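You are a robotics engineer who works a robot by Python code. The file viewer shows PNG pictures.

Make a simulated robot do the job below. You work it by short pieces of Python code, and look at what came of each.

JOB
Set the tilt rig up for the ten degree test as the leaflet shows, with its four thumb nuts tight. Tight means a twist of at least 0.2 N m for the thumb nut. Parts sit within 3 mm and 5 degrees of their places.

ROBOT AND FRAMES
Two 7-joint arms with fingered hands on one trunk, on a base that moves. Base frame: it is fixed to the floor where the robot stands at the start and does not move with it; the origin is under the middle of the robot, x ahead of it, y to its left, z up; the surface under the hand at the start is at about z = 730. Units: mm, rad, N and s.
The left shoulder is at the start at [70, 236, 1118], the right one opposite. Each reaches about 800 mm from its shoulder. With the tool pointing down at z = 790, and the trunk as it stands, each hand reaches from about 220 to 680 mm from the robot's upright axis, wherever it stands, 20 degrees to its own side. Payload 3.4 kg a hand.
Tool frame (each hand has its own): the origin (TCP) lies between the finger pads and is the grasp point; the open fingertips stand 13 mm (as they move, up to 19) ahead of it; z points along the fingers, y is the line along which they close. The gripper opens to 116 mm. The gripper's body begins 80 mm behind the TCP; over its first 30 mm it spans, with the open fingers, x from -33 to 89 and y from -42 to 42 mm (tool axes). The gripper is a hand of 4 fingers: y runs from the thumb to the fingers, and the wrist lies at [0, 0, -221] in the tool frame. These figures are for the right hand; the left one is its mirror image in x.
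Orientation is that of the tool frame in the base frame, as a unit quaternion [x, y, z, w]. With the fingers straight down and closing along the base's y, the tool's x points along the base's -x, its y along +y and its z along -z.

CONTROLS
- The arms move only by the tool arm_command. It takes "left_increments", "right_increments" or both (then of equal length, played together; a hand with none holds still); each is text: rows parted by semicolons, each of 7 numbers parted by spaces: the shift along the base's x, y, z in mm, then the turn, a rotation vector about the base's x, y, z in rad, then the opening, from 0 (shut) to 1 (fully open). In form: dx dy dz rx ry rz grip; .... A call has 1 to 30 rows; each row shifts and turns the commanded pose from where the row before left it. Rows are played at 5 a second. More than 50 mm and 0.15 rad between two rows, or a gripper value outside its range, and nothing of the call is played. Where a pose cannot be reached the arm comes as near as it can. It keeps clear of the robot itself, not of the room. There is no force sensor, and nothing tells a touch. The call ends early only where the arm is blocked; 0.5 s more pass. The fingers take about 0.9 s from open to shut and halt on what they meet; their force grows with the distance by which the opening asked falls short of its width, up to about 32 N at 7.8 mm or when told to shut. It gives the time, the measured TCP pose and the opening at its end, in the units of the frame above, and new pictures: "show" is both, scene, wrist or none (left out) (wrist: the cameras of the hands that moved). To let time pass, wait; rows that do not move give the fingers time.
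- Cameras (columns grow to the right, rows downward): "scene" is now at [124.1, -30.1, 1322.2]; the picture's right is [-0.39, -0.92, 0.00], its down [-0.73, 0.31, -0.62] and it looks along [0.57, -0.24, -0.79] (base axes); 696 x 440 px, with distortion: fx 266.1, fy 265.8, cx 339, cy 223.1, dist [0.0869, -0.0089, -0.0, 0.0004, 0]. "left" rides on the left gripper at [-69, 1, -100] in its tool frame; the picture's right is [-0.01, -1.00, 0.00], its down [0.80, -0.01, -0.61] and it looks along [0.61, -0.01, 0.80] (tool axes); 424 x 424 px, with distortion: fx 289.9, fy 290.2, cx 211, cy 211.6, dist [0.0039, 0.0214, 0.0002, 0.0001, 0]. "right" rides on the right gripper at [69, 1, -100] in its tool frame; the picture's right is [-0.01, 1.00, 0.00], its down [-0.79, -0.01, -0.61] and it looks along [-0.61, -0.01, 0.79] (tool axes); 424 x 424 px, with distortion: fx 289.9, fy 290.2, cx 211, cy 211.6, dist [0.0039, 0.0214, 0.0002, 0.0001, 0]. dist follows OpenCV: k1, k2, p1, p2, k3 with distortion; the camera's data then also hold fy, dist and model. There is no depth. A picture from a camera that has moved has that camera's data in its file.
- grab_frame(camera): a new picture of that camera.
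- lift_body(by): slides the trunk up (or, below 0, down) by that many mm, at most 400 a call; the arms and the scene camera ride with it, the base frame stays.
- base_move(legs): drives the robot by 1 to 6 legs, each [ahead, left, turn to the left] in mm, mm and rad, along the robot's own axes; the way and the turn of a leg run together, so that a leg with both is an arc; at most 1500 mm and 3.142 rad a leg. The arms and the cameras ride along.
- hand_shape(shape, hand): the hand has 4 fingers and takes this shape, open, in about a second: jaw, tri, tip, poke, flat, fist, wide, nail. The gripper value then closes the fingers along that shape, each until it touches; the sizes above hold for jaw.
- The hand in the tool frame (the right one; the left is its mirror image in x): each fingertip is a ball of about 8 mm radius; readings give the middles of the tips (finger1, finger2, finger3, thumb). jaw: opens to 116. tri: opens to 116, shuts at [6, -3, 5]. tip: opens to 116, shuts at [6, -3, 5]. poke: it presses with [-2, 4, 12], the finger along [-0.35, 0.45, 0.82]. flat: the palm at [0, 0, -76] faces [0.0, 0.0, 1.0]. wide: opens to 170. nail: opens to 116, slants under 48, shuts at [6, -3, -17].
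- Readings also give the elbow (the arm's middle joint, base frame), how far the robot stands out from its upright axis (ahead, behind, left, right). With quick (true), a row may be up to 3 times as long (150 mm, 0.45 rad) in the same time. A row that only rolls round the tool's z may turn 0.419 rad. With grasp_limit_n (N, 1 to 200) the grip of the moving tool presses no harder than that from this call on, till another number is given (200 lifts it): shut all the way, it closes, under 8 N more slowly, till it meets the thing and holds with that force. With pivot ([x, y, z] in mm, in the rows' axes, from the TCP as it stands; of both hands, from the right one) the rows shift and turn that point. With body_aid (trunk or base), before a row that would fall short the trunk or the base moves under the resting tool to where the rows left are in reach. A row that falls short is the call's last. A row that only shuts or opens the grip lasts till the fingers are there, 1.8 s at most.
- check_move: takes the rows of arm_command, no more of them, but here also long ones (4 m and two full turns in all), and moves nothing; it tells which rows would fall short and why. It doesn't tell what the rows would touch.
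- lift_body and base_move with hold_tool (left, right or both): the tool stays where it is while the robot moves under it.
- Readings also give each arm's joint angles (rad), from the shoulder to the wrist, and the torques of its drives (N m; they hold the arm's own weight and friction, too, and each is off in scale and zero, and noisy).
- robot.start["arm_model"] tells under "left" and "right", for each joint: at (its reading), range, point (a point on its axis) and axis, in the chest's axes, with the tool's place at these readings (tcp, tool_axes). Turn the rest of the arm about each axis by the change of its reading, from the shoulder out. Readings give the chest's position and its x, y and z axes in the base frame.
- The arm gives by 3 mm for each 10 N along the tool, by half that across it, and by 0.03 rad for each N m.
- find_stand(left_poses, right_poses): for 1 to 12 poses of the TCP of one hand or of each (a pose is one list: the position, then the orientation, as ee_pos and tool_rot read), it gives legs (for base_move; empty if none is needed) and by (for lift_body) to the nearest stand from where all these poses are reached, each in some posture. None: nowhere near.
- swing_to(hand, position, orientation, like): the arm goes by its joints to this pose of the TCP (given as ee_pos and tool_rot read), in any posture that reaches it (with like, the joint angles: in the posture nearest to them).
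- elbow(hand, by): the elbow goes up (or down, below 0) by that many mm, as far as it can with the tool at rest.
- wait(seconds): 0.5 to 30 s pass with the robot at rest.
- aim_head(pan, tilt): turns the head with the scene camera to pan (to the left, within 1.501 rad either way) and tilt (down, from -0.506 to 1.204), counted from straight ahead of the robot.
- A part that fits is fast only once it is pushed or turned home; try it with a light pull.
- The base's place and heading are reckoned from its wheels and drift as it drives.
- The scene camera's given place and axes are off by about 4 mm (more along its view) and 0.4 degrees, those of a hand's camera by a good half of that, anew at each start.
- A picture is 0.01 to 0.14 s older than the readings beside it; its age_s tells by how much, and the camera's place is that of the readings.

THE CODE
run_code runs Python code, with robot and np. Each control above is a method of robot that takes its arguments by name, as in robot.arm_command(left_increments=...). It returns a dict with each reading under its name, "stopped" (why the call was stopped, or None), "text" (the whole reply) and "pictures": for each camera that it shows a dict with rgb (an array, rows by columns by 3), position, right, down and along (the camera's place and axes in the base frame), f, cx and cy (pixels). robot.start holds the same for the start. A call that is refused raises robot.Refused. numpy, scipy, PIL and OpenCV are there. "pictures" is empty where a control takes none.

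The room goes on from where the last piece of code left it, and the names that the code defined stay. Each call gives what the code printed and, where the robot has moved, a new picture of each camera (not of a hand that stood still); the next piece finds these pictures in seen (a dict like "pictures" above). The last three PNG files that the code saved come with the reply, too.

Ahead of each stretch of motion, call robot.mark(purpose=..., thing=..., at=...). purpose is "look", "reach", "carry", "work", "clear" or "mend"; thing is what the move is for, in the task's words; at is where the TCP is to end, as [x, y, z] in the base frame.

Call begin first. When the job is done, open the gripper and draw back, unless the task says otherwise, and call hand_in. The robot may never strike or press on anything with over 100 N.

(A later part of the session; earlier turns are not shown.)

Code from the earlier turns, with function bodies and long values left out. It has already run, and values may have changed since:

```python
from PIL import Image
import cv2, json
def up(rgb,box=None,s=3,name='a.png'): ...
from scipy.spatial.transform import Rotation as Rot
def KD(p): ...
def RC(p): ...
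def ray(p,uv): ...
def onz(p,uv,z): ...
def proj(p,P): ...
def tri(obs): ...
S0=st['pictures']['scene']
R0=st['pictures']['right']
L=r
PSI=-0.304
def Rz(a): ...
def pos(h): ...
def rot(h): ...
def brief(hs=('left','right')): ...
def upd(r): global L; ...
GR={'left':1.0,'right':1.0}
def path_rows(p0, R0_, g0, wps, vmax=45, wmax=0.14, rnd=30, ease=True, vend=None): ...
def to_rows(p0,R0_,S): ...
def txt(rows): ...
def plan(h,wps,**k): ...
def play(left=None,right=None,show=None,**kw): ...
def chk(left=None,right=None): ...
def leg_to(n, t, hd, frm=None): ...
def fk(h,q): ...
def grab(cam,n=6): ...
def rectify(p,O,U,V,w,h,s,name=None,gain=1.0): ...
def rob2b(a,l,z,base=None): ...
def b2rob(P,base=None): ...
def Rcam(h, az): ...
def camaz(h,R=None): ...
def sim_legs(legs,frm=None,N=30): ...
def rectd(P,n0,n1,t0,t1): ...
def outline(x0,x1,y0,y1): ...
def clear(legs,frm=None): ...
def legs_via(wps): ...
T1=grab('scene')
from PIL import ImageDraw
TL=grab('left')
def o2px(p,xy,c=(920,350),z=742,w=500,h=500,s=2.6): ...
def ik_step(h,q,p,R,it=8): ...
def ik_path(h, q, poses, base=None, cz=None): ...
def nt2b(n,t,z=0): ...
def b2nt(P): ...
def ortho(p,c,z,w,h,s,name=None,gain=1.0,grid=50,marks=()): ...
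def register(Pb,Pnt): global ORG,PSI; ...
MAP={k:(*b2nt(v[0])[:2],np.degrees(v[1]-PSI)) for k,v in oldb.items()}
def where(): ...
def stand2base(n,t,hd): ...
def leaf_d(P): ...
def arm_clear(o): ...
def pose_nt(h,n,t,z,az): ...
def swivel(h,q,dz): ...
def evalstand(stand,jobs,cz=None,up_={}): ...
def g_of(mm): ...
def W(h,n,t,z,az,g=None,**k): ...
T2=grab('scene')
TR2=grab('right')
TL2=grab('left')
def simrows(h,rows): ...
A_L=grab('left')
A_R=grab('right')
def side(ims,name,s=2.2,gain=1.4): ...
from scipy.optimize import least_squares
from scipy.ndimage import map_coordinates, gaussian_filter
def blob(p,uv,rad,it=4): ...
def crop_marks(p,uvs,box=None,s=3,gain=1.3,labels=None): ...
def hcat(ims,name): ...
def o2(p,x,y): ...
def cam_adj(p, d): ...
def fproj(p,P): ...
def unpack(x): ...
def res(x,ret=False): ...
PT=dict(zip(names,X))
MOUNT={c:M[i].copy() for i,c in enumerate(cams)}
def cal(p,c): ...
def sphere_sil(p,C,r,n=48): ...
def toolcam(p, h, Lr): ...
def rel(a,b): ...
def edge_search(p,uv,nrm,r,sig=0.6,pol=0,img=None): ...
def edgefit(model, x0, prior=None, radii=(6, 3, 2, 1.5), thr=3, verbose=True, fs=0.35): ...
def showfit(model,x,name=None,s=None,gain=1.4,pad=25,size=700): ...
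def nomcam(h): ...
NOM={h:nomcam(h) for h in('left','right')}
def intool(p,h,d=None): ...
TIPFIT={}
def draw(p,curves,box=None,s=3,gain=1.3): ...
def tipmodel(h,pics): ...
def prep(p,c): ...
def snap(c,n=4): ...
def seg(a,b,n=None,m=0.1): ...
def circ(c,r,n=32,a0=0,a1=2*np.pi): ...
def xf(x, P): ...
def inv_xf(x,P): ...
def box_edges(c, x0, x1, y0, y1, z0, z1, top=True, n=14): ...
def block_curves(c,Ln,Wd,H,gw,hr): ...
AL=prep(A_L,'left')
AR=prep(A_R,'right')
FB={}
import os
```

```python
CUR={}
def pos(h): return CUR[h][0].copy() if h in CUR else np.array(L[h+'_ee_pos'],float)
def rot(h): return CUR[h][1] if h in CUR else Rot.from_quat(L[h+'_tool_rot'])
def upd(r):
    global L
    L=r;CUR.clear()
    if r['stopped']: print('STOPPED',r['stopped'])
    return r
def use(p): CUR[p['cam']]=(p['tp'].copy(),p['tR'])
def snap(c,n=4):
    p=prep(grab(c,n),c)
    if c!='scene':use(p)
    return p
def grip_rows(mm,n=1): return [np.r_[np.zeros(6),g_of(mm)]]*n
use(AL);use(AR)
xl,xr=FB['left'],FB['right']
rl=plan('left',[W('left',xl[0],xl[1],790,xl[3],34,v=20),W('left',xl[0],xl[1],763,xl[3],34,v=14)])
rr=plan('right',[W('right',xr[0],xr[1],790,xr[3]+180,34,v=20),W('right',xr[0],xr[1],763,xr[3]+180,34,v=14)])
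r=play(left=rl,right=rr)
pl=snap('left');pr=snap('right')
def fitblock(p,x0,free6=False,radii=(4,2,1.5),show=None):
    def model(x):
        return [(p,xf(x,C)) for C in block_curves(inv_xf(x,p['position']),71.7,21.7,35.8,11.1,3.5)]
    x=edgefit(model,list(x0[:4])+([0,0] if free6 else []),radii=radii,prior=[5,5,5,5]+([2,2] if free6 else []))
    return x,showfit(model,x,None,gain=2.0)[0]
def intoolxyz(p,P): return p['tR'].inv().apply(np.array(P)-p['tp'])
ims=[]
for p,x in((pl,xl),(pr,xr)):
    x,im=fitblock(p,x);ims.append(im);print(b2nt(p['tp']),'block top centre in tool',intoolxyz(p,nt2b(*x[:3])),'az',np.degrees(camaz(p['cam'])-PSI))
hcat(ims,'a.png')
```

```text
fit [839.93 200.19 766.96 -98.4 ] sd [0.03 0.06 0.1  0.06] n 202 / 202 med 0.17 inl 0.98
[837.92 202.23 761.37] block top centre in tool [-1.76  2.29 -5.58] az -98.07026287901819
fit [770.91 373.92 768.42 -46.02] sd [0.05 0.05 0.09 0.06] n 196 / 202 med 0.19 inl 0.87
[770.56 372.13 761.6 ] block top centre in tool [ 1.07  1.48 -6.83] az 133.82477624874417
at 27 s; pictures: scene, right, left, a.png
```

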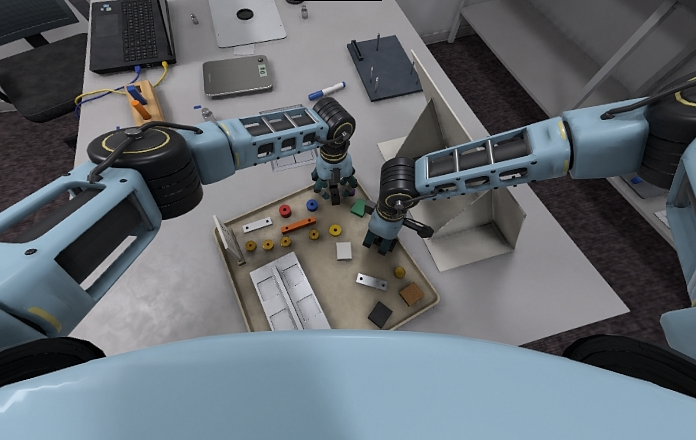

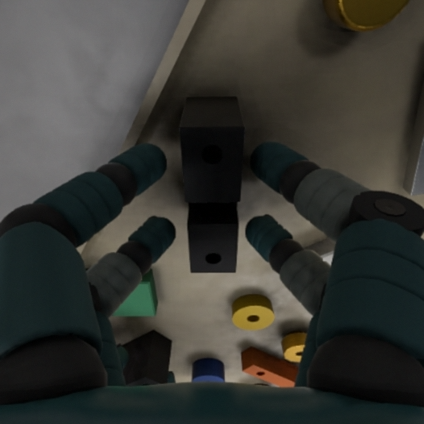

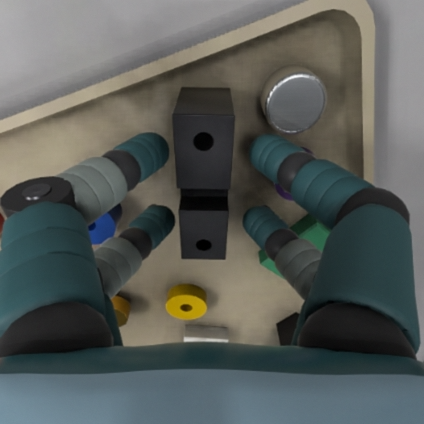

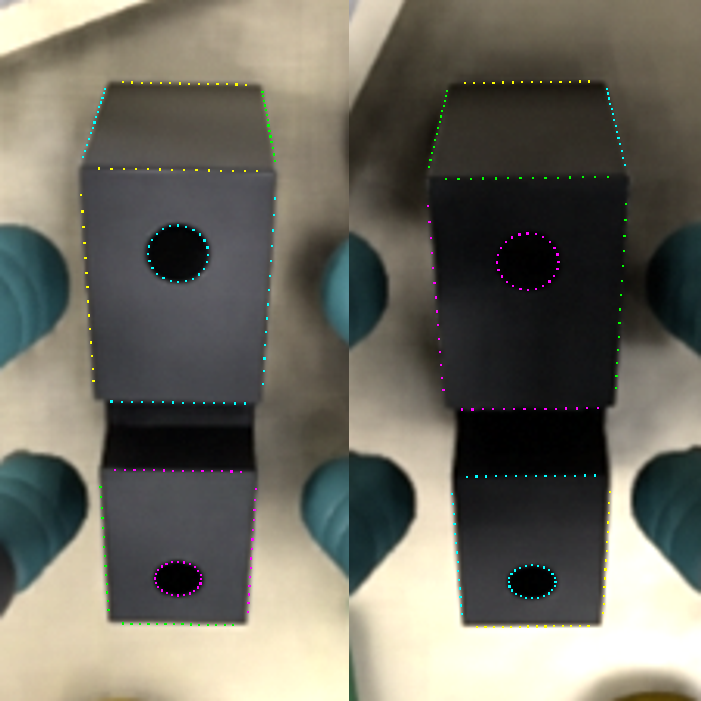

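```python
def row(d=(0,0,0),w=(0,0,0),mm=None,h=None): return np.r_[d,w,g_of(mm) if mm is not None else GR[h]]
dl=rot('left').apply([-1.2,2.0,0]);dr=rot('right').apply([0.8,1.3,0])
r=play(left=[row(dl,mm=28),row(mm=0)],right=[row(dr,mm=28),row(mm=0)]);brief();print(L['left_fingertips'],L['right_fingertips'])
robot.mark(purpose="carry",thing="the two bearing blocks",at=list(nt2b(500,-180,790)))
r=play(left=[row((0,0,d),mm=0) for d in(6,14,20,10)],right=[row((0,0,d),mm=0) for d in(6,14,20,10)]);brief()
def held_block(h,x0=None,show=True):
    p=snap(h);q=intool(p,h)
    def P(x,C): return np.asarray(C)@Rot.from_rotvec(np.radians(x[3:6])).as_matrix().T*[1,1,1]+x[:3]
    def model(x):
        R=Rot.from_rotvec(np.radians(x[3:6])).as_matrix()@np.diag([1,-1,-1.]);c=R.T@(q['position']-x[:3])
        return [(q,C@R.T+x[:3]) for C in block_curves(c,71.7,21.7,35.8,11.1,3.5)]
    x=edgefit(model,x0 if x0 is not None else [0,0,-6,0,0,0],prior=[5,5,5,3,3,3],radii=(5,3,2,1.5))
    return x,p,showfit(model,x,None,gain=2.0)[0]
HB={};ims=[]
for h in('left','right'):
    HB[h],p,im=held_block(h);ims.append(im)
hcat(ims,'a.png')
```

```text
t 28.4 stopped None base [1109.9, 337.2, -2.199] chest z 1175.7 head [0.0, 1.1]
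  left [809.4 -87.4 761.8] z [ 0. -0. -1.] y [ 0.88 -0.47  0.  ] gap 20.9 jaw q [1.208, 0.079, -1.646, 0.974, -1.826, 1.286, -0.475] tau [10.47, -1.72, 2.68, 1.49, 0.22, -0.06, 0.25] elb [1097.8, -62.8, 1078.3]
  right [802.6  98.6 762.2] z [-0.  0. -1.] y [0.91 0.41 0.  ] gap 18.0 jaw q [1.515, 0.545, -2.14, 1.906, -1.845, 1.031, 1.96] tau [11.63, 0.65, 5.45, 1.03, 0.0, 0.05, 0.0] elb [636.6, 297.5, 1148.2]
[[-18.6, 15.2, 4.3], [19.7, 15.0, 3.4], [18.3, -16.6, 3.9], [-19.0, -16.5, 2.8]] [[18.6, 15.9, 3.8], [-19.1, 16.2, 4.0], [-19.0, -15.1, 3.6], [19.1, -15.6, 3.7]]
t 29.7 stopped None base [1109.9, 337.2, -2.199] chest z 1175.6 head [0.0, 1.1]
  left [811.2 -88.1 813.6] z [ 0. -0. -1.] y [ 0.88 -0.47  0.  ] gap 20.9 jaw q [1.293, 0.143, -1.611, 1.119, -1.794, 1.379, -0.417] tau [11.25, -1.19, 3.79, 1.59, 0.34, 0.06, 0.2] elb [1113.1, -79.7, 1096.5]
  right [800.9  98.7 811.9] z [-0. -0. -1.] y [ 0.91  0.41 -0.  ] gap 18.0 jaw q [1.635, 0.593, -2.107, 2.011, -1.754, 1.096, 1.957] tau [11.56, 0.13, 5.66, 0.33, 0.07, 0.11, -0.02] elb [630.4, 307.8, 1176.6]
fit [-0.14  0.08 -6.25  1.22 -0.29  0.31] sd [0.06 0.03 0.1  0.17 0.1  0.07] n 192 / 202 med 0.16 inl 0.93
fit [ 0.1   1.29 -7.12  1.64 -0.37  0.38] sd [0.06 0.03 0.1  0.17 0.09 0.07] n 195 / 202 med 0.19 inl 0.92
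at 30 s; pictures: scene, right, left, a.png
```

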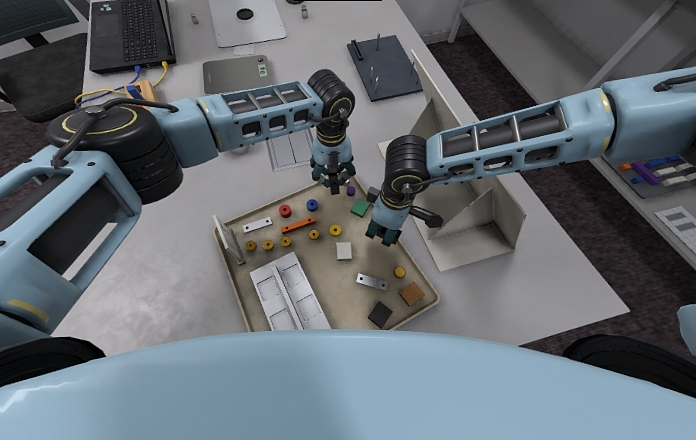

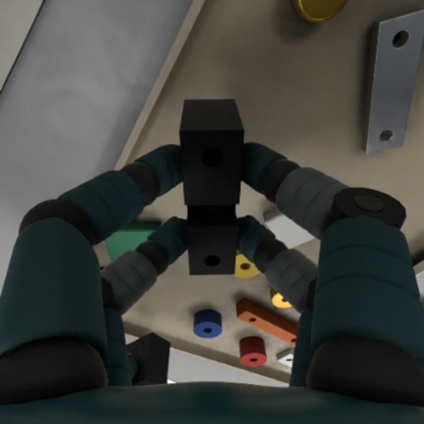

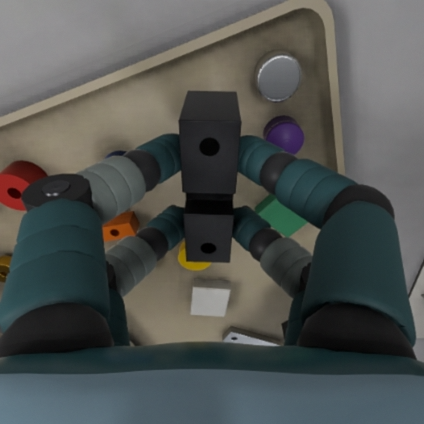

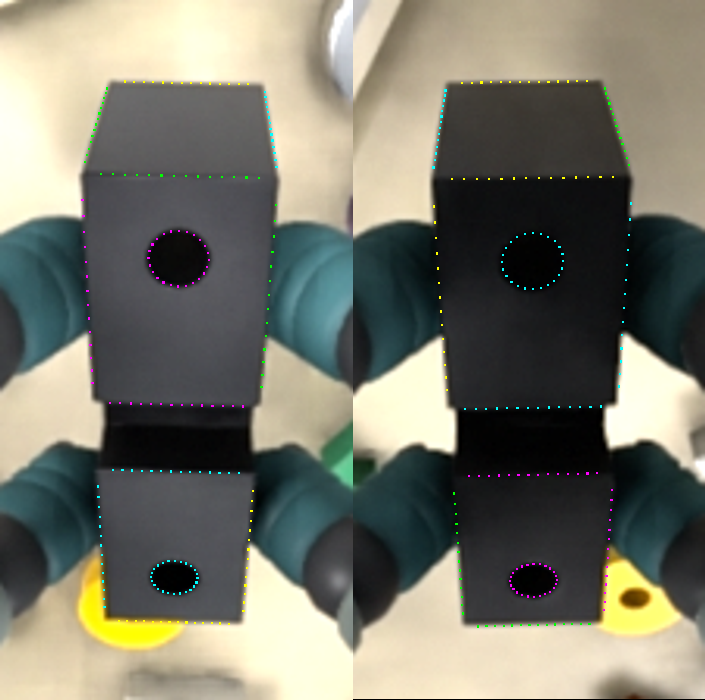

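```python
def WR(h,a,l,z,az,g=None,**k):
    th=L['robot x, y, heading'][2]
    return dict(p=rob2b(a,l,z),R=Rcam(h,th+np.radians(az)),g=None if g is None else g_of(g),**k)
pr_=b2rob(pos('right'));pl_=b2rob(pos('left'));print(pl_,pr_)
rl=plan('left',[WR('left',480,90,930,45),WR('left',400,200,1080,90)])
rr=plan('right',[WR('right',pr_[0],pr_[1],1040,-100),WR('right',380,-190,1085,-90)])
chk(rl,rr);o=simrows('left',rl);o=simrows('right',rr)
for w in ([(300,800,-80),(110,-230,0)],[(330,760,-75),(110,-230,0)],[(380,740,-70),(110,-230,0)]):
    legs=legs_via(w);print(np.round(legs,2).tolist(),clear(legs))
```

```text
[520.64   7.59 812.92] [ 373.97 -108.96  811.21]
left every row is in reach
left fingertips at the last pose, as now bent (base frame): [[1061.0, -101.0, 1075.0], [1030.0, -79.0, 1075.0], [1012.0, -104.0, 1075.0], [1043.0, -126.0, 1076.0]]
right every row is in reach
right fingertips at the last pose, as now bent (base frame): [[727.0, 167.0, 1081.0], [758.0, 145.0, 1082.0], [740.0, 119.0, 1082.0], [709.0, 142.0, 1082.0]]
left rows 12 err 0.0/0.000 clr 172 q [ 1.65  0.96 -1.25  2.03 -1.35  1.89  1.12] elb [1337.  333. 1199.]
right rows 9 err 0.0/0.000 clr 61 q [ 2.11  0.98 -1.73  2.1  -1.16  1.68  1.11] elb [ 490.  615. 1263.]
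[[-60.43, -694.16, 0.47], [561.0, -989.61, 1.4]] {'col': 86, 'foot': 86, 'chair': 125, 'chairarm': 460, 'chest': 118}
[[-50.94, -662.45, 0.55], [460.3, -988.42, 1.31]] {'col': 86, 'foot': 85, 'chair': 125, 'chairarm': 458, 'chest': 110}
[[-58.35, -612.22, 0.64], [356.99, -1011.17, 1.22]] {'col': 57, 'foot': 63, 'chair': 124, 'chairarm': 449, 'chest': 81}
at 30 s; pictures: scene
```

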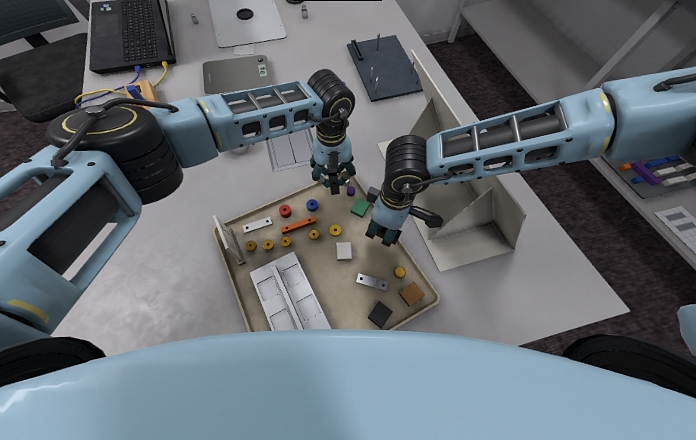

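```python
print('bench foot',b2nt(onz(cal(T2,'scene'),[(545,152)],0)),'kit',b2nt(onz(cal(T2,'scene'),[(560,122),(696,245)],760)))
r=play(left=rl,right=rr)
legs=legs_via([(320,780,-78),(110,-230,0)])
r=upd(robot.base_move(legs=legs));brief();print(where())
G1=snap('scene');GL=snap('left');GRr=snap('right')
ortho(G1,(520,-273),736,320,400,3.2,'a.png',1.4)
```

```text
bench foot [[-626.86 -150.73    0.  ]] kit [[153.09 182.26 760.  ]
 [131.27 586.52 760.  ]]
t 42.0 stopped None base [-12.6, -223.8, -0.372] chest z 1176.4 head [0.0, 1.1]
  left [ 433.8 -177.7 1077.5] z [ 0.   -0.01 -1.  ] y [-0.94  0.35 -0.  ] gap 20.9 jaw q [1.7, 0.986, -1.306, 2.046, -1.332, 1.859, 1.112] tau [7.0, -0.47, 4.0, -0.04, 0.31, 0.06, 0.28] elb [374.8, 108.9, 1206.1]
  right [ 279.4 -535.3 1085.4] z [-0.01  0.01 -1.  ] y [-0.94  0.35  0.01] gap 18.5 jaw q [2.096, 0.969, -1.71, 2.087, -1.164, 1.681, 1.108] tau [9.83, -0.95, 5.99, -1.78, 0.03, 0.04, 0.02] elb [38.4, -721.3, 1266.4]
[ 108.47 -200.     -2.06]
at 42 s; pictures: scene, right, left, a.png
```

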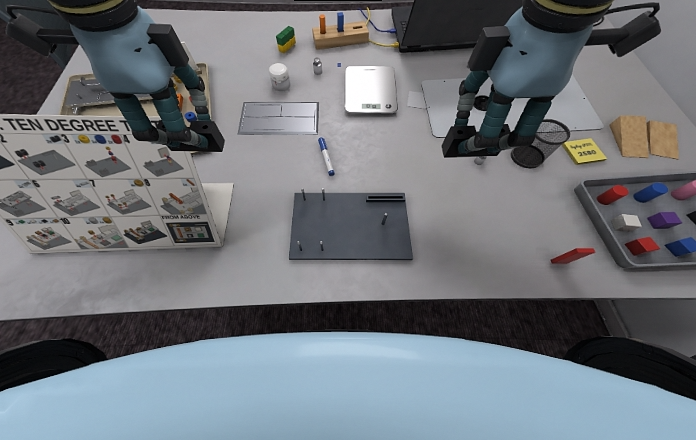

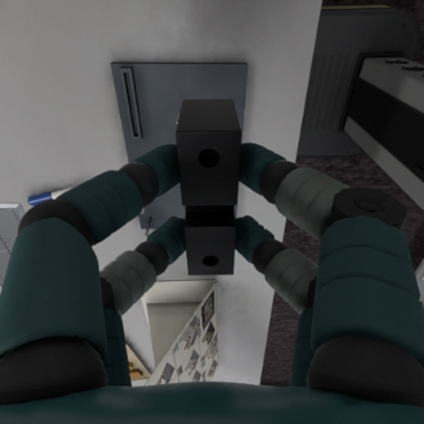

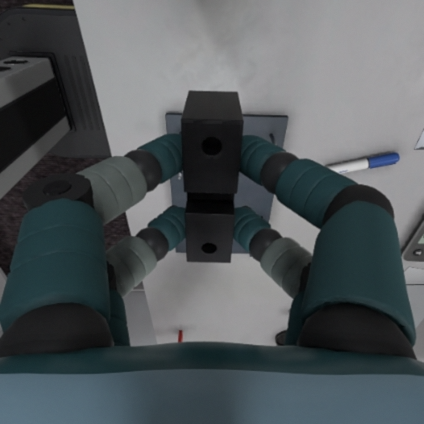

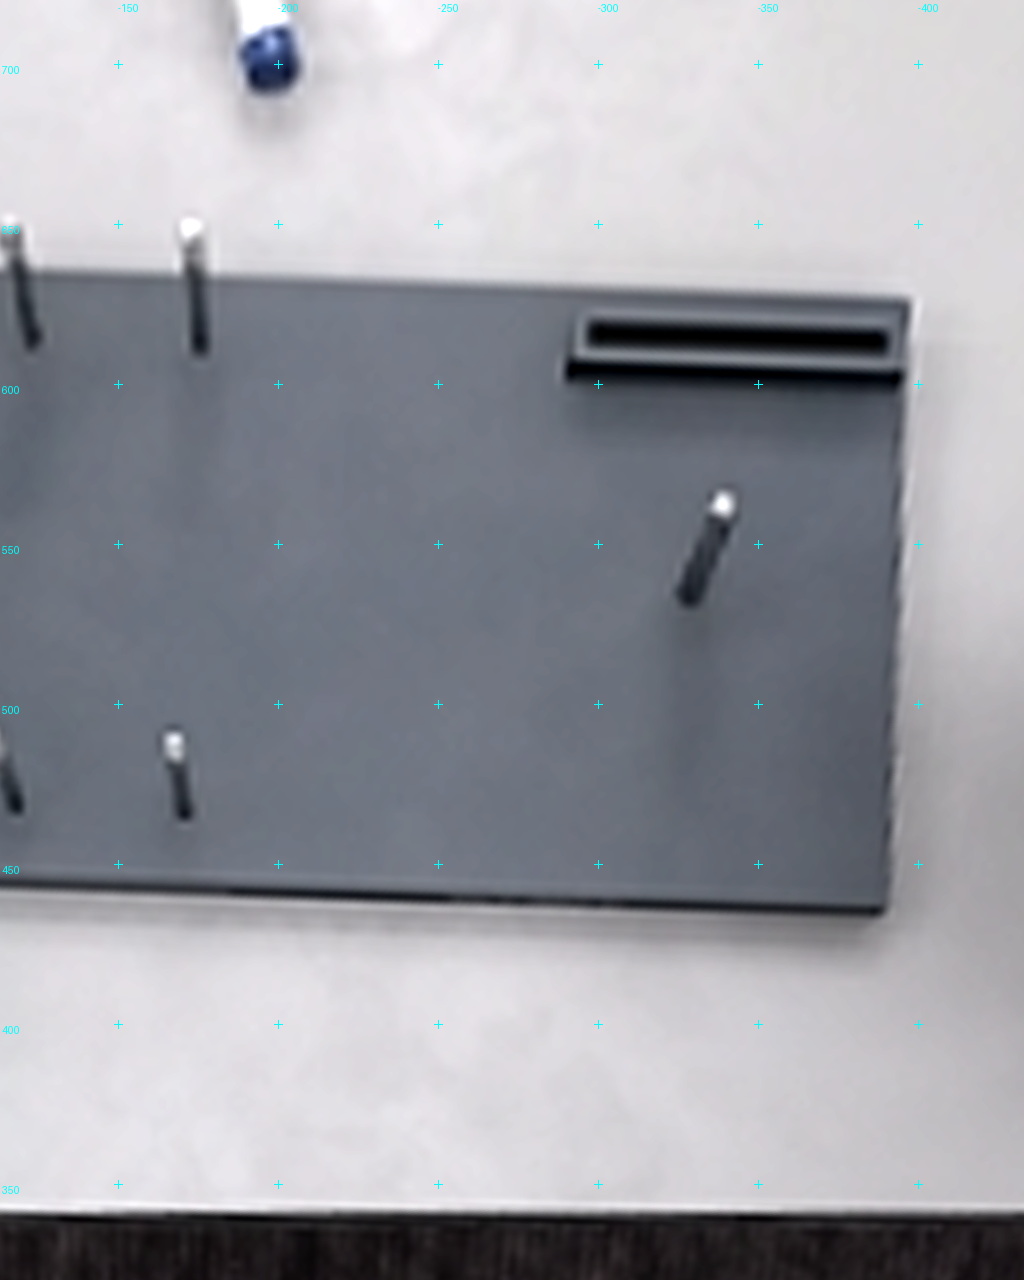

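```python
def cyl_sil(c,base,r,z0,z1,n=12):
    v=np.array(c[:2])-base[:2];d=np.linalg.norm(v);v=v/d;u=np.array([-v[1],v[0]]);out=[]
    for s in(1,-1):
        q=np.array(base[:2])+v*r*r/d+s*u*r*np.sqrt(1-r*r/d/d);out.append(seg([*q,z0],[*q,z1],n,0))
    return out
def fingermask(p,extra=None,dil=3):
    a=gaussian_filter(p['rgb'].astype(float),(1,1,0));R_,G_,B_=a[...,0],a[...,1],a[...,2]
    m=(G_>R_*1.25+2)&(B_>R_*1.25+2)&(B_<G_*1.3)&(B_>G_*0.85)
    return cv2.dilate(m.astype(np.uint8),np.ones((2*dil+1,)*2))>0
RIGP=dict(Lx=300,Ly=190,T=8,sx=-121,sy=71.5,sr=3,sh=50,px=85,pr=4,ph=50,hx0=45,hx1=146,hy0=64,hy1=80,hh=12)
def rig_curves(c,P,parts=('plate','studs','post','slot')):
    out=[]
    if 'plate' in parts: out+=box_edges(c,-P['Lx']/2,P['Lx']/2,-P['Ly']/2,P['Ly']/2,-P['T'],0,n=40)
    if 'studs' in parts:
        for dx in(0,52):
            for s in(1,-1): out+=cyl_sil(c,np.array([P['sx']+dx,s*P['sy']]),P['sr'],3,P['sh']-14)
    if 'post' in parts: out+=cyl_sil(c,np.array([P['px'],0]),P['pr'],3,P['ph']-10)
    if 'slot' in parts: out+=box_edges(c,P['hx0'],P['hx1'],P['hy0'],P['hy1'],0,P['hh'],n=16)
    return out
S0c=prep(S0,'scene');R0c=prep(R0,'right')
cs=onz(G1,[(294,193),(405,193),(412.5,259),(289.5,259)],738);print(b2nt(cs),np.linalg.norm(cs-np.roll(cs,1,0),axis=1))
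c0=onz(S0c,[(367,210),(476,205),(503,264),(376,270.5)],738);print(b2nt(c0),np.linalg.norm(c0-np.roll(c0,1,0),axis=1))
def pose_from(cs):
    q=b2nt(cs);d=q[1]-q[0]+q[2]-q[3];return np.r_[q.mean(0),np.degrees(np.arctan2(d[1],d[0]))]
xa,xb=pose_from(cs),pose_from(c0)
GRr['mask']=np.zeros((424,424),bool);GRr['mask'][140:]=True;GRr['mask'][95:,172:248]=True
R0c['mask']=np.zeros((424,424),bool);R0c['mask'][140:]=True
keys=['T','sx','sy','px','hx0','hx1','hy0','hy1','hh','Lx','Ly']
def model(x):
    P=dict(RIGP);P.update(zip(keys,x[7:]));out=[]
    for p,xx in((G1,x[:4]),(GRr,x[:4]),(S0c,[x[4],x[5],x[2],x[6]]),(R0c,[x[4],x[5],x[2],x[6]])):
        out+=[(p,xf(xx,C)) for C in rig_curves(inv_xf(xx,p['position']),P)]
    return out
x=edgefit(model,np.r_[xa,xb[[0,1,3]],[RIGP[k] for k in keys]],radii=(3,2,1.5),prior=[5]*7+[3]*9+[1,1])
print(dict(zip(keys,x[7:].round(1))))
ims=showfit(model,x,None,gain=1.6,pad=10,size=800);hcat(ims[:2],'a.png');hcat(ims[2:],'b.png');xrig=x.copy()
```

```text
[[ 633.77  -94.73  738.  ]
 [ 623.68 -398.65  738.  ]
 [ 434.63 -389.52  738.  ]
 [ 443.9   -92.07  738.  ]] [189.89 304.08 189.27 297.6 ]
[[ 661.23  -87.98  738.  ]
 [ 658.01 -394.97  738.  ]
 [ 470.94 -385.36  738.  ]
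 [ 470.81  -83.98  738.  ]] [190.46 307.   187.31 301.39]
fit [ 534.19 -242.39  741.75  -91.67  564.7  -235.01  -90.3    10.75 -120.73   72.04   84.99   44.38  150.78   66.47   79.67    4.71  300.11  187.83] sd [0.15 0.08 0.27 0.06 0.16 0.11 0.05 0.48 0.12 0.25 0.23 0.14 0.15 0.17 0.23 0.46 0.16 0.18] n 1631 / 2256 med 0.21 inl 0.79
{'T': np.float64(10.7), 'sx': np.float64(-120.7), 'sy': np.float64(72.0), 'px': np.float64(85.0), 'hx0': np.float64(44.4), 'hx1': np.float64(150.8), 'hy0': np.float64(66.5), 'hy1': np.float64(79.7), 'hh': np.float64(4.7), 'Lx': np.float64(300.1), 'Ly': np.float64(187.8)}
at 42 s; pictures: a.png, b.png
```

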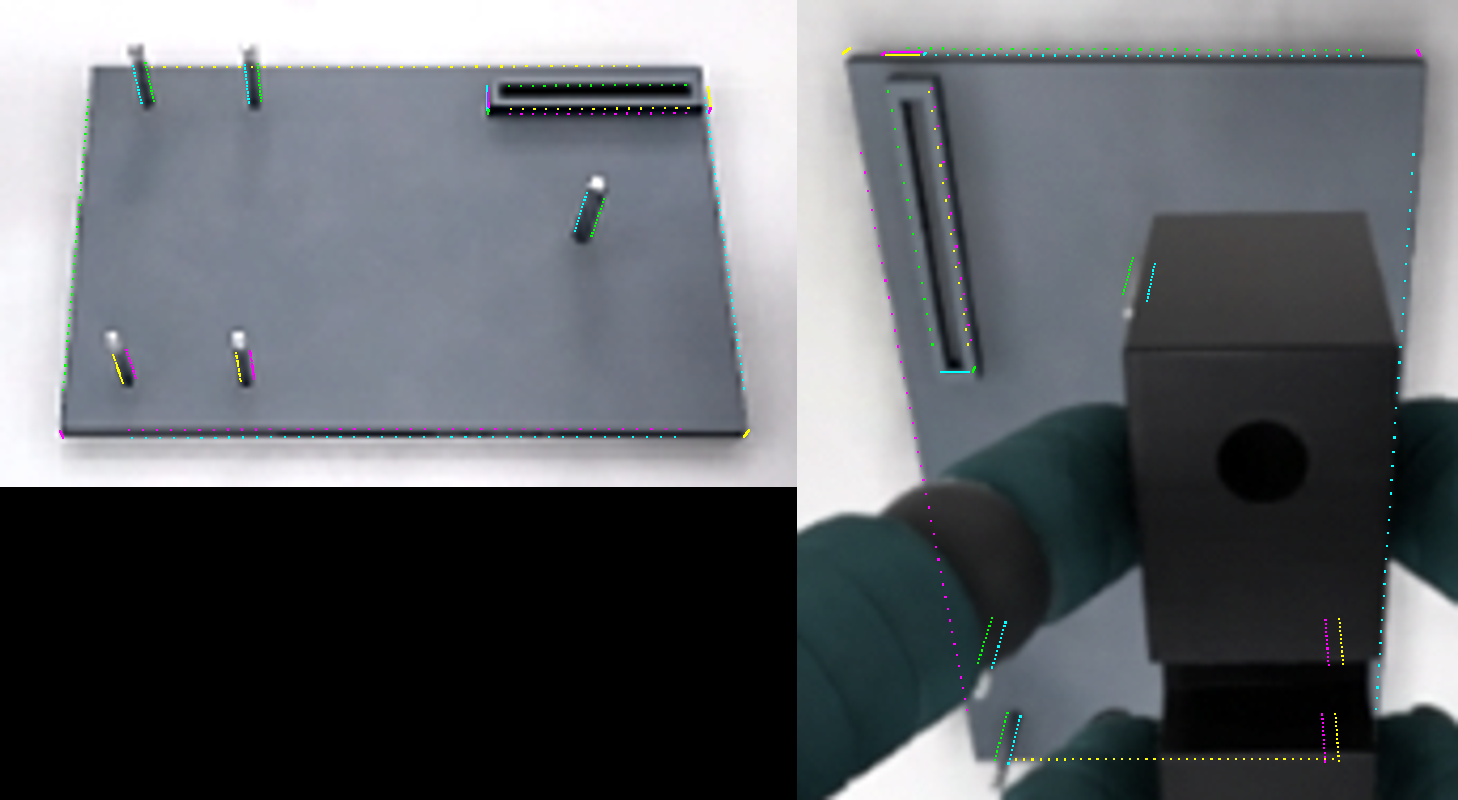

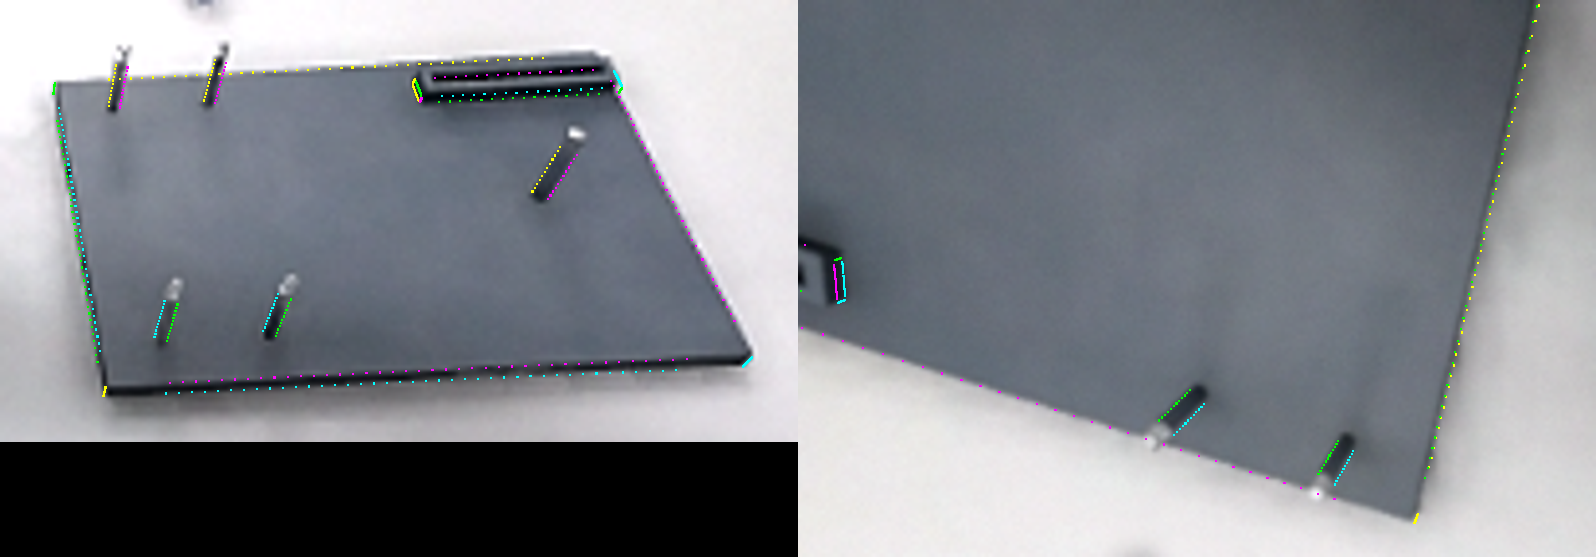

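```python
RIGP.update(sx=-121,sy=72,px=85,hx0=46,hx1=148,hy0=65,hy1=81,hh=10,T=8)
def fitrig(pics,x0,parts=('plate','studs','post'),radii=(3,2,1.5),prior=(5,5,1,2),name=None):
    def model(x): return [(p,xf(x,C)) for p in pics for C in rig_curves(inv_xf(x,p['position']),RIGP,parts)]
    x=edgefit(model,x0,radii=radii,prior=prior)
    if name: showfit(model,x,name,gain=1.6,pad=10,size=800)
    return x
RIG=fitrig([G1],[534.2,-242.4,739,-91.7])
def height_at(p,xy,uv,x=None):
    x=RIG if x is None else x
    zs=np.arange(-10,120,0.1);P=xf(x,np.c_[np.tile(xy,(len(zs),1)),zs]);d=np.linalg.norm(fproj(p,P)-uv,axis=1);return zs[d.argmin()].round(1),d.min().round(2)
def o3(x,y): return fproj(G1,nt2b(520+160-y/3.2,-273+200-x/3.2,736))[0]
print(height_at(G1,[-69,72],o3(191,228)),height_at(G1,[-69,-72],o3(174,742)),height_at(G1,[85,0],o3(723,503)))
def rig2nt(x,y,z=0): return b2nt(xf(RIG,[[x,y,z]])[0])
far=rig2nt(-95,72);near=rig2nt(-95,-72);print(far,near)
robot.mark(purpose="carry",thing="bearing block onto the far studs",at=list(nt2b(far[0],far[1],769)))
azL=RIG[3]+180;azR=RIG[3]
rl=plan('left',[W('left',far[0]-35,far[1],880,azL)])
rr=plan('right',[W('right',near[0]+10,-400,900,azR)])
chk(rl,rr);o=simrows('left',rl);o=simrows('right',rr)
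r=play(left=rl,right=rr);brief()
PL=snap('left');PR=snap('right');G2=snap('scene')
side([PL,PR],'a.png',2)
```

```text
fit [ 534.68 -242.46  739.79  -91.89] sd [0.18 0.09 0.38 0.08] n 400 / 400 med 0.12 inl 0.9
(np.float64(1.8), np.float64(15.88)) (np.float64(-10.0), np.float64(19.07)) (np.float64(-10.0), np.float64(10.6))
[ 609.77 -149.88  739.79] [ 465.84 -145.14  739.79]
left every row is in reach
left fingertips at the last pose, as now bent (base frame): [[437.0, -307.0, 876.0], [423.0, -342.0, 876.0], [452.0, -354.0, 876.0], [466.0, -318.0, 877.0]]
right every row is in reach
right fingertips at the last pose, as now bent (base frame): [[246.0, -545.0, 895.0], [261.0, -510.0, 896.0], [289.0, -521.0, 896.0], [275.0, -556.0, 896.0]]
left rows 8 err 0.0/0.000 clr 78 q [ 1.39  0.47 -1.59  1.65 -1.74  1.49  1.18] elb [ 444.  124. 1131.]
right rows 6 err 0.0/0.000 clr 402 q [ 1.77  0.99 -1.98  2.21 -1.62  1.31  1.2 ] elb [ 334. -658. 1201.]
t 44.2 stopped None base [-12.6, -223.8, -0.372] chest z 1176.2 head [0.0, 1.1]
  left [ 444.2 -330.3  879.6] z [-0.  0. -1.] y [-0.93  0.36  0.  ] gap 20.9 jaw q [1.384, 0.468, -1.573, 1.658, -1.749, 1.501, 1.196] tau [9.87, 0.41, 4.52, 1.82, 0.21, -0.05, 0.26] elb [406.5, -25.6, 1126.5]
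  right [ 268.3 -532.5  899.6] z [ 0.  0. -1.] y [-0.93  0.36  0.  ] gap 18.8 jaw q [1.768, 1.005, -1.972, 2.225, -1.63, 1.321, 1.21] tau [9.72, 0.0, 5.82, -0.06, 0.01, 0.04, -0.02] elb [48.0, -728.5, 1199.2]
at 44 s; pictures: scene, right, left, a.png
```

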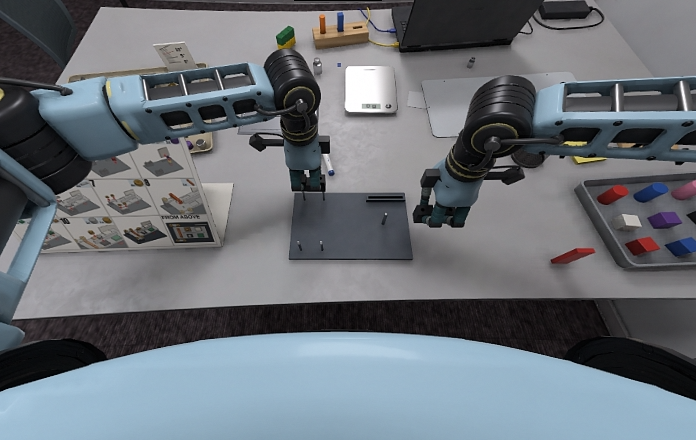

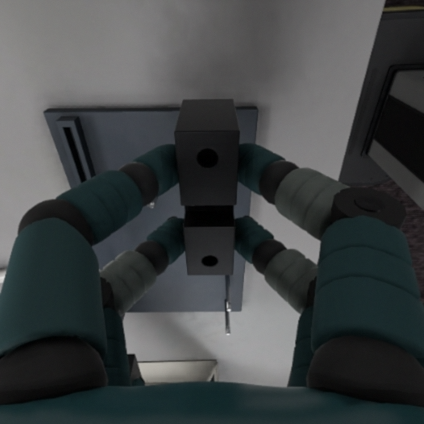

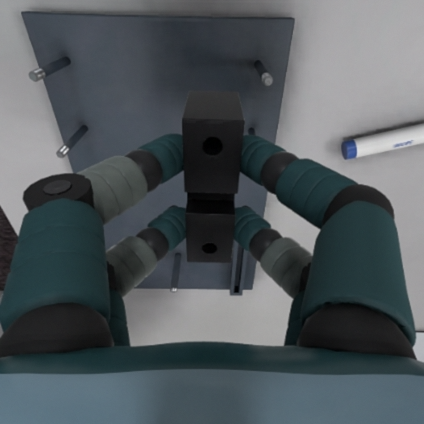

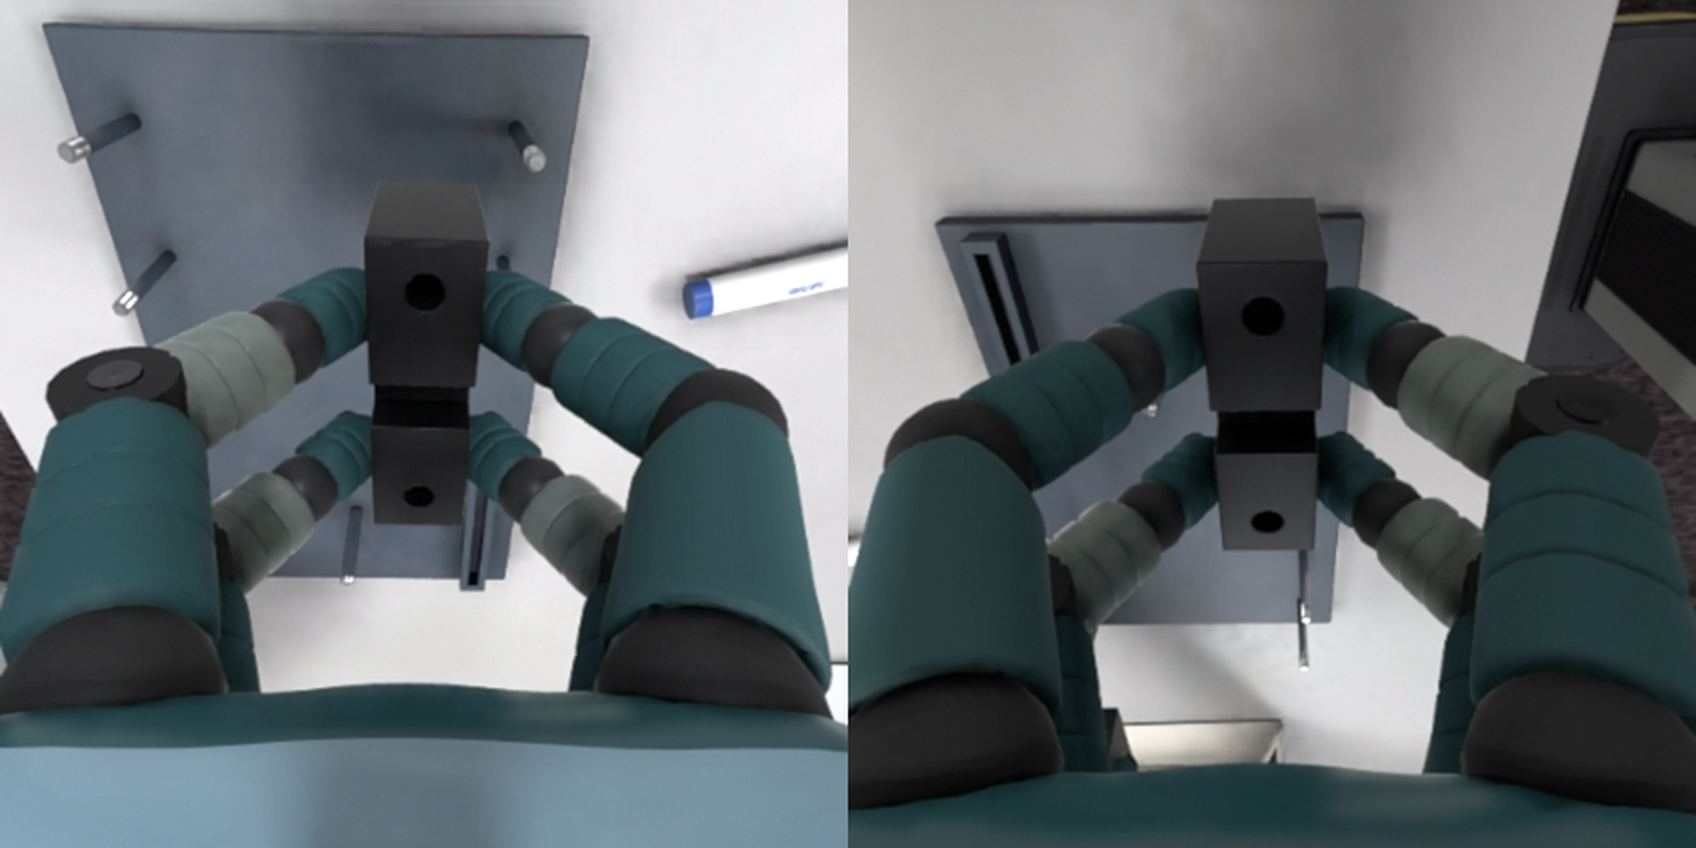

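```python
def handmask(p,hulls=(),dil=5):
    m0=fingermask(p,dil=0);m0=cv2.morphologyEx(m0.astype(np.uint8),cv2.MORPH_OPEN,np.ones((5,5)));m=np.zeros(m0.shape,np.uint8)
    n,lab,stt,_=cv2.connectedComponentsWithStats(m0)
    top=345 if p['cam']=='left' else 378
    m0[top:]=0;m0[:110]=0
    for sl in(slice(0,211),slice(211,424)):
        ys,xs=np.nonzero(m0[:,sl])
        if len(xs): cv2.fillConvexPoly(m,cv2.convexHull(np.c_[xs+sl.start,ys].astype(np.int32)),1)
    m[top-5:]=1
    for uv in hulls: cv2.fillConvexPoly(m,cv2.convexHull(np.round(uv).astype(np.int32)),1)
    p['mask']=cv2.dilate(m,np.ones((2*dil+1,)*2))>0
    return p['mask']
def heldR(x): return Rot.from_rotvec(np.radians(x[3:6])).as_matrix()@np.diag([1,-1,-1.])
def held2cam(p,x,P): return fproj(intool(p,p['cam'])|{'position':cam_adj({**p,'position':NOM[p['cam']][0],'right':NOM[p['cam']][1][0],'down':NOM[p['cam']][1][1],'along':NOM[p['cam']][1][2]},MOUNT[p['cam']])['position']},np.asarray(P)@heldR(x).T+x[:3])
def boxpts(a,b,z0,z1): return np.array([[sx*a,sy*b,z] for sx in(1,-1) for sy in(1,-1) for z in(z0,z1)],float)
HB['left'],PL,im1=held_block('left',HB['left']);HB['right'],PR,im2=held_block('right',HB['right'])
for p in(PL,PR): handmask(p,[held2cam(p,HB[p['cam']],boxpts(36,11,0,-36))])
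up(PL['rgb'],(235,45,295,100),14,'b.png')
keys=['sx','sy','px','sr','pr','Lx','Ly','ds','sh']
def model(x):
    P=dict(RIGP);P.update(zip(keys,x[8:]));out=[]
    for p,xx in((PL,x[:4]),(PR,x[4:8])):
        c=inv_xf(xx,p['position'])
        out+=[(p,xf(xx,C)) for C in rig_curves(c,P,('plate','post'))]
        for dx in(0,52):
            for s in(1,-1):
                b=np.array([P['sx']+dx,s*P['sy'],0]);out+=[(p,xf(xx,C)) for C in cyl_sil(c,b,P['sr'],2,36)]
                a=np.arctan2(c[1]-b[1],c[0]-b[0])
                out.append((p,xf(xx,circ(b,P['sr'],8,a-1.2,a+1.2))))
                if p is PL: out.append((p,xf(xx,circ(b+[0,0,P['sh']],P['sr'],10,a+np.pi-1.4,a+np.pi+1.4))))
    return out
RIGP['ds']=0
x=edgefit(model,np.r_[RIG,RIG,[RIGP[k] for k in keys]],radii=(6,3,2,1.5),prior=[4]*8+[2,2,2,1,1,0.3,1,1,5])
print(dict(zip(keys,x[8:].round(2))))
ims=showfit(model,x,None,gain=1.4,pad=10,size=1100);ims[0].save('a.png')
```

```text
fit [-0.57 -0.73 -6.57  1.13  0.16  0.88] sd [0.13 0.03 0.22 0.32 0.2  0.07] n 175 / 202 med 0.25 inl 0.79
fit [ 0.29 -0.08 -7.6  -0.13 -0.27 -0.17] sd [0.06 0.03 0.1  0.22 0.1  0.07] n 200 / 202 med 0.25 inl 0.85
fit [ 534.69 -243.7   741.1   -92.06  533.57 -241.25  742.84  -91.85 -121.11   72.15   85.      2.77    4.    299.96  189.17    0.     50.9 ] sd [0.07 0.15 0.34 0.02 0.11 0.22 0.29 0.06 0.15 0.12 2.   0.04 1.   0.28 0.26 1.   0.3 ] n 519 / 904 med 0.12 inl 0.83
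{'sx': np.float64(-121.11), 'sy': np.float64(72.15), 'px': np.float64(85.0), 'sr': np.float64(2.77), 'pr': np.float64(4.0), 'Lx': np.float64(299.96), 'Ly': np.float64(189.17), 'ds': np.float64(0.0), 'sh': np.float64(50.9)}
at 44 s; pictures: b.png, a.png
```

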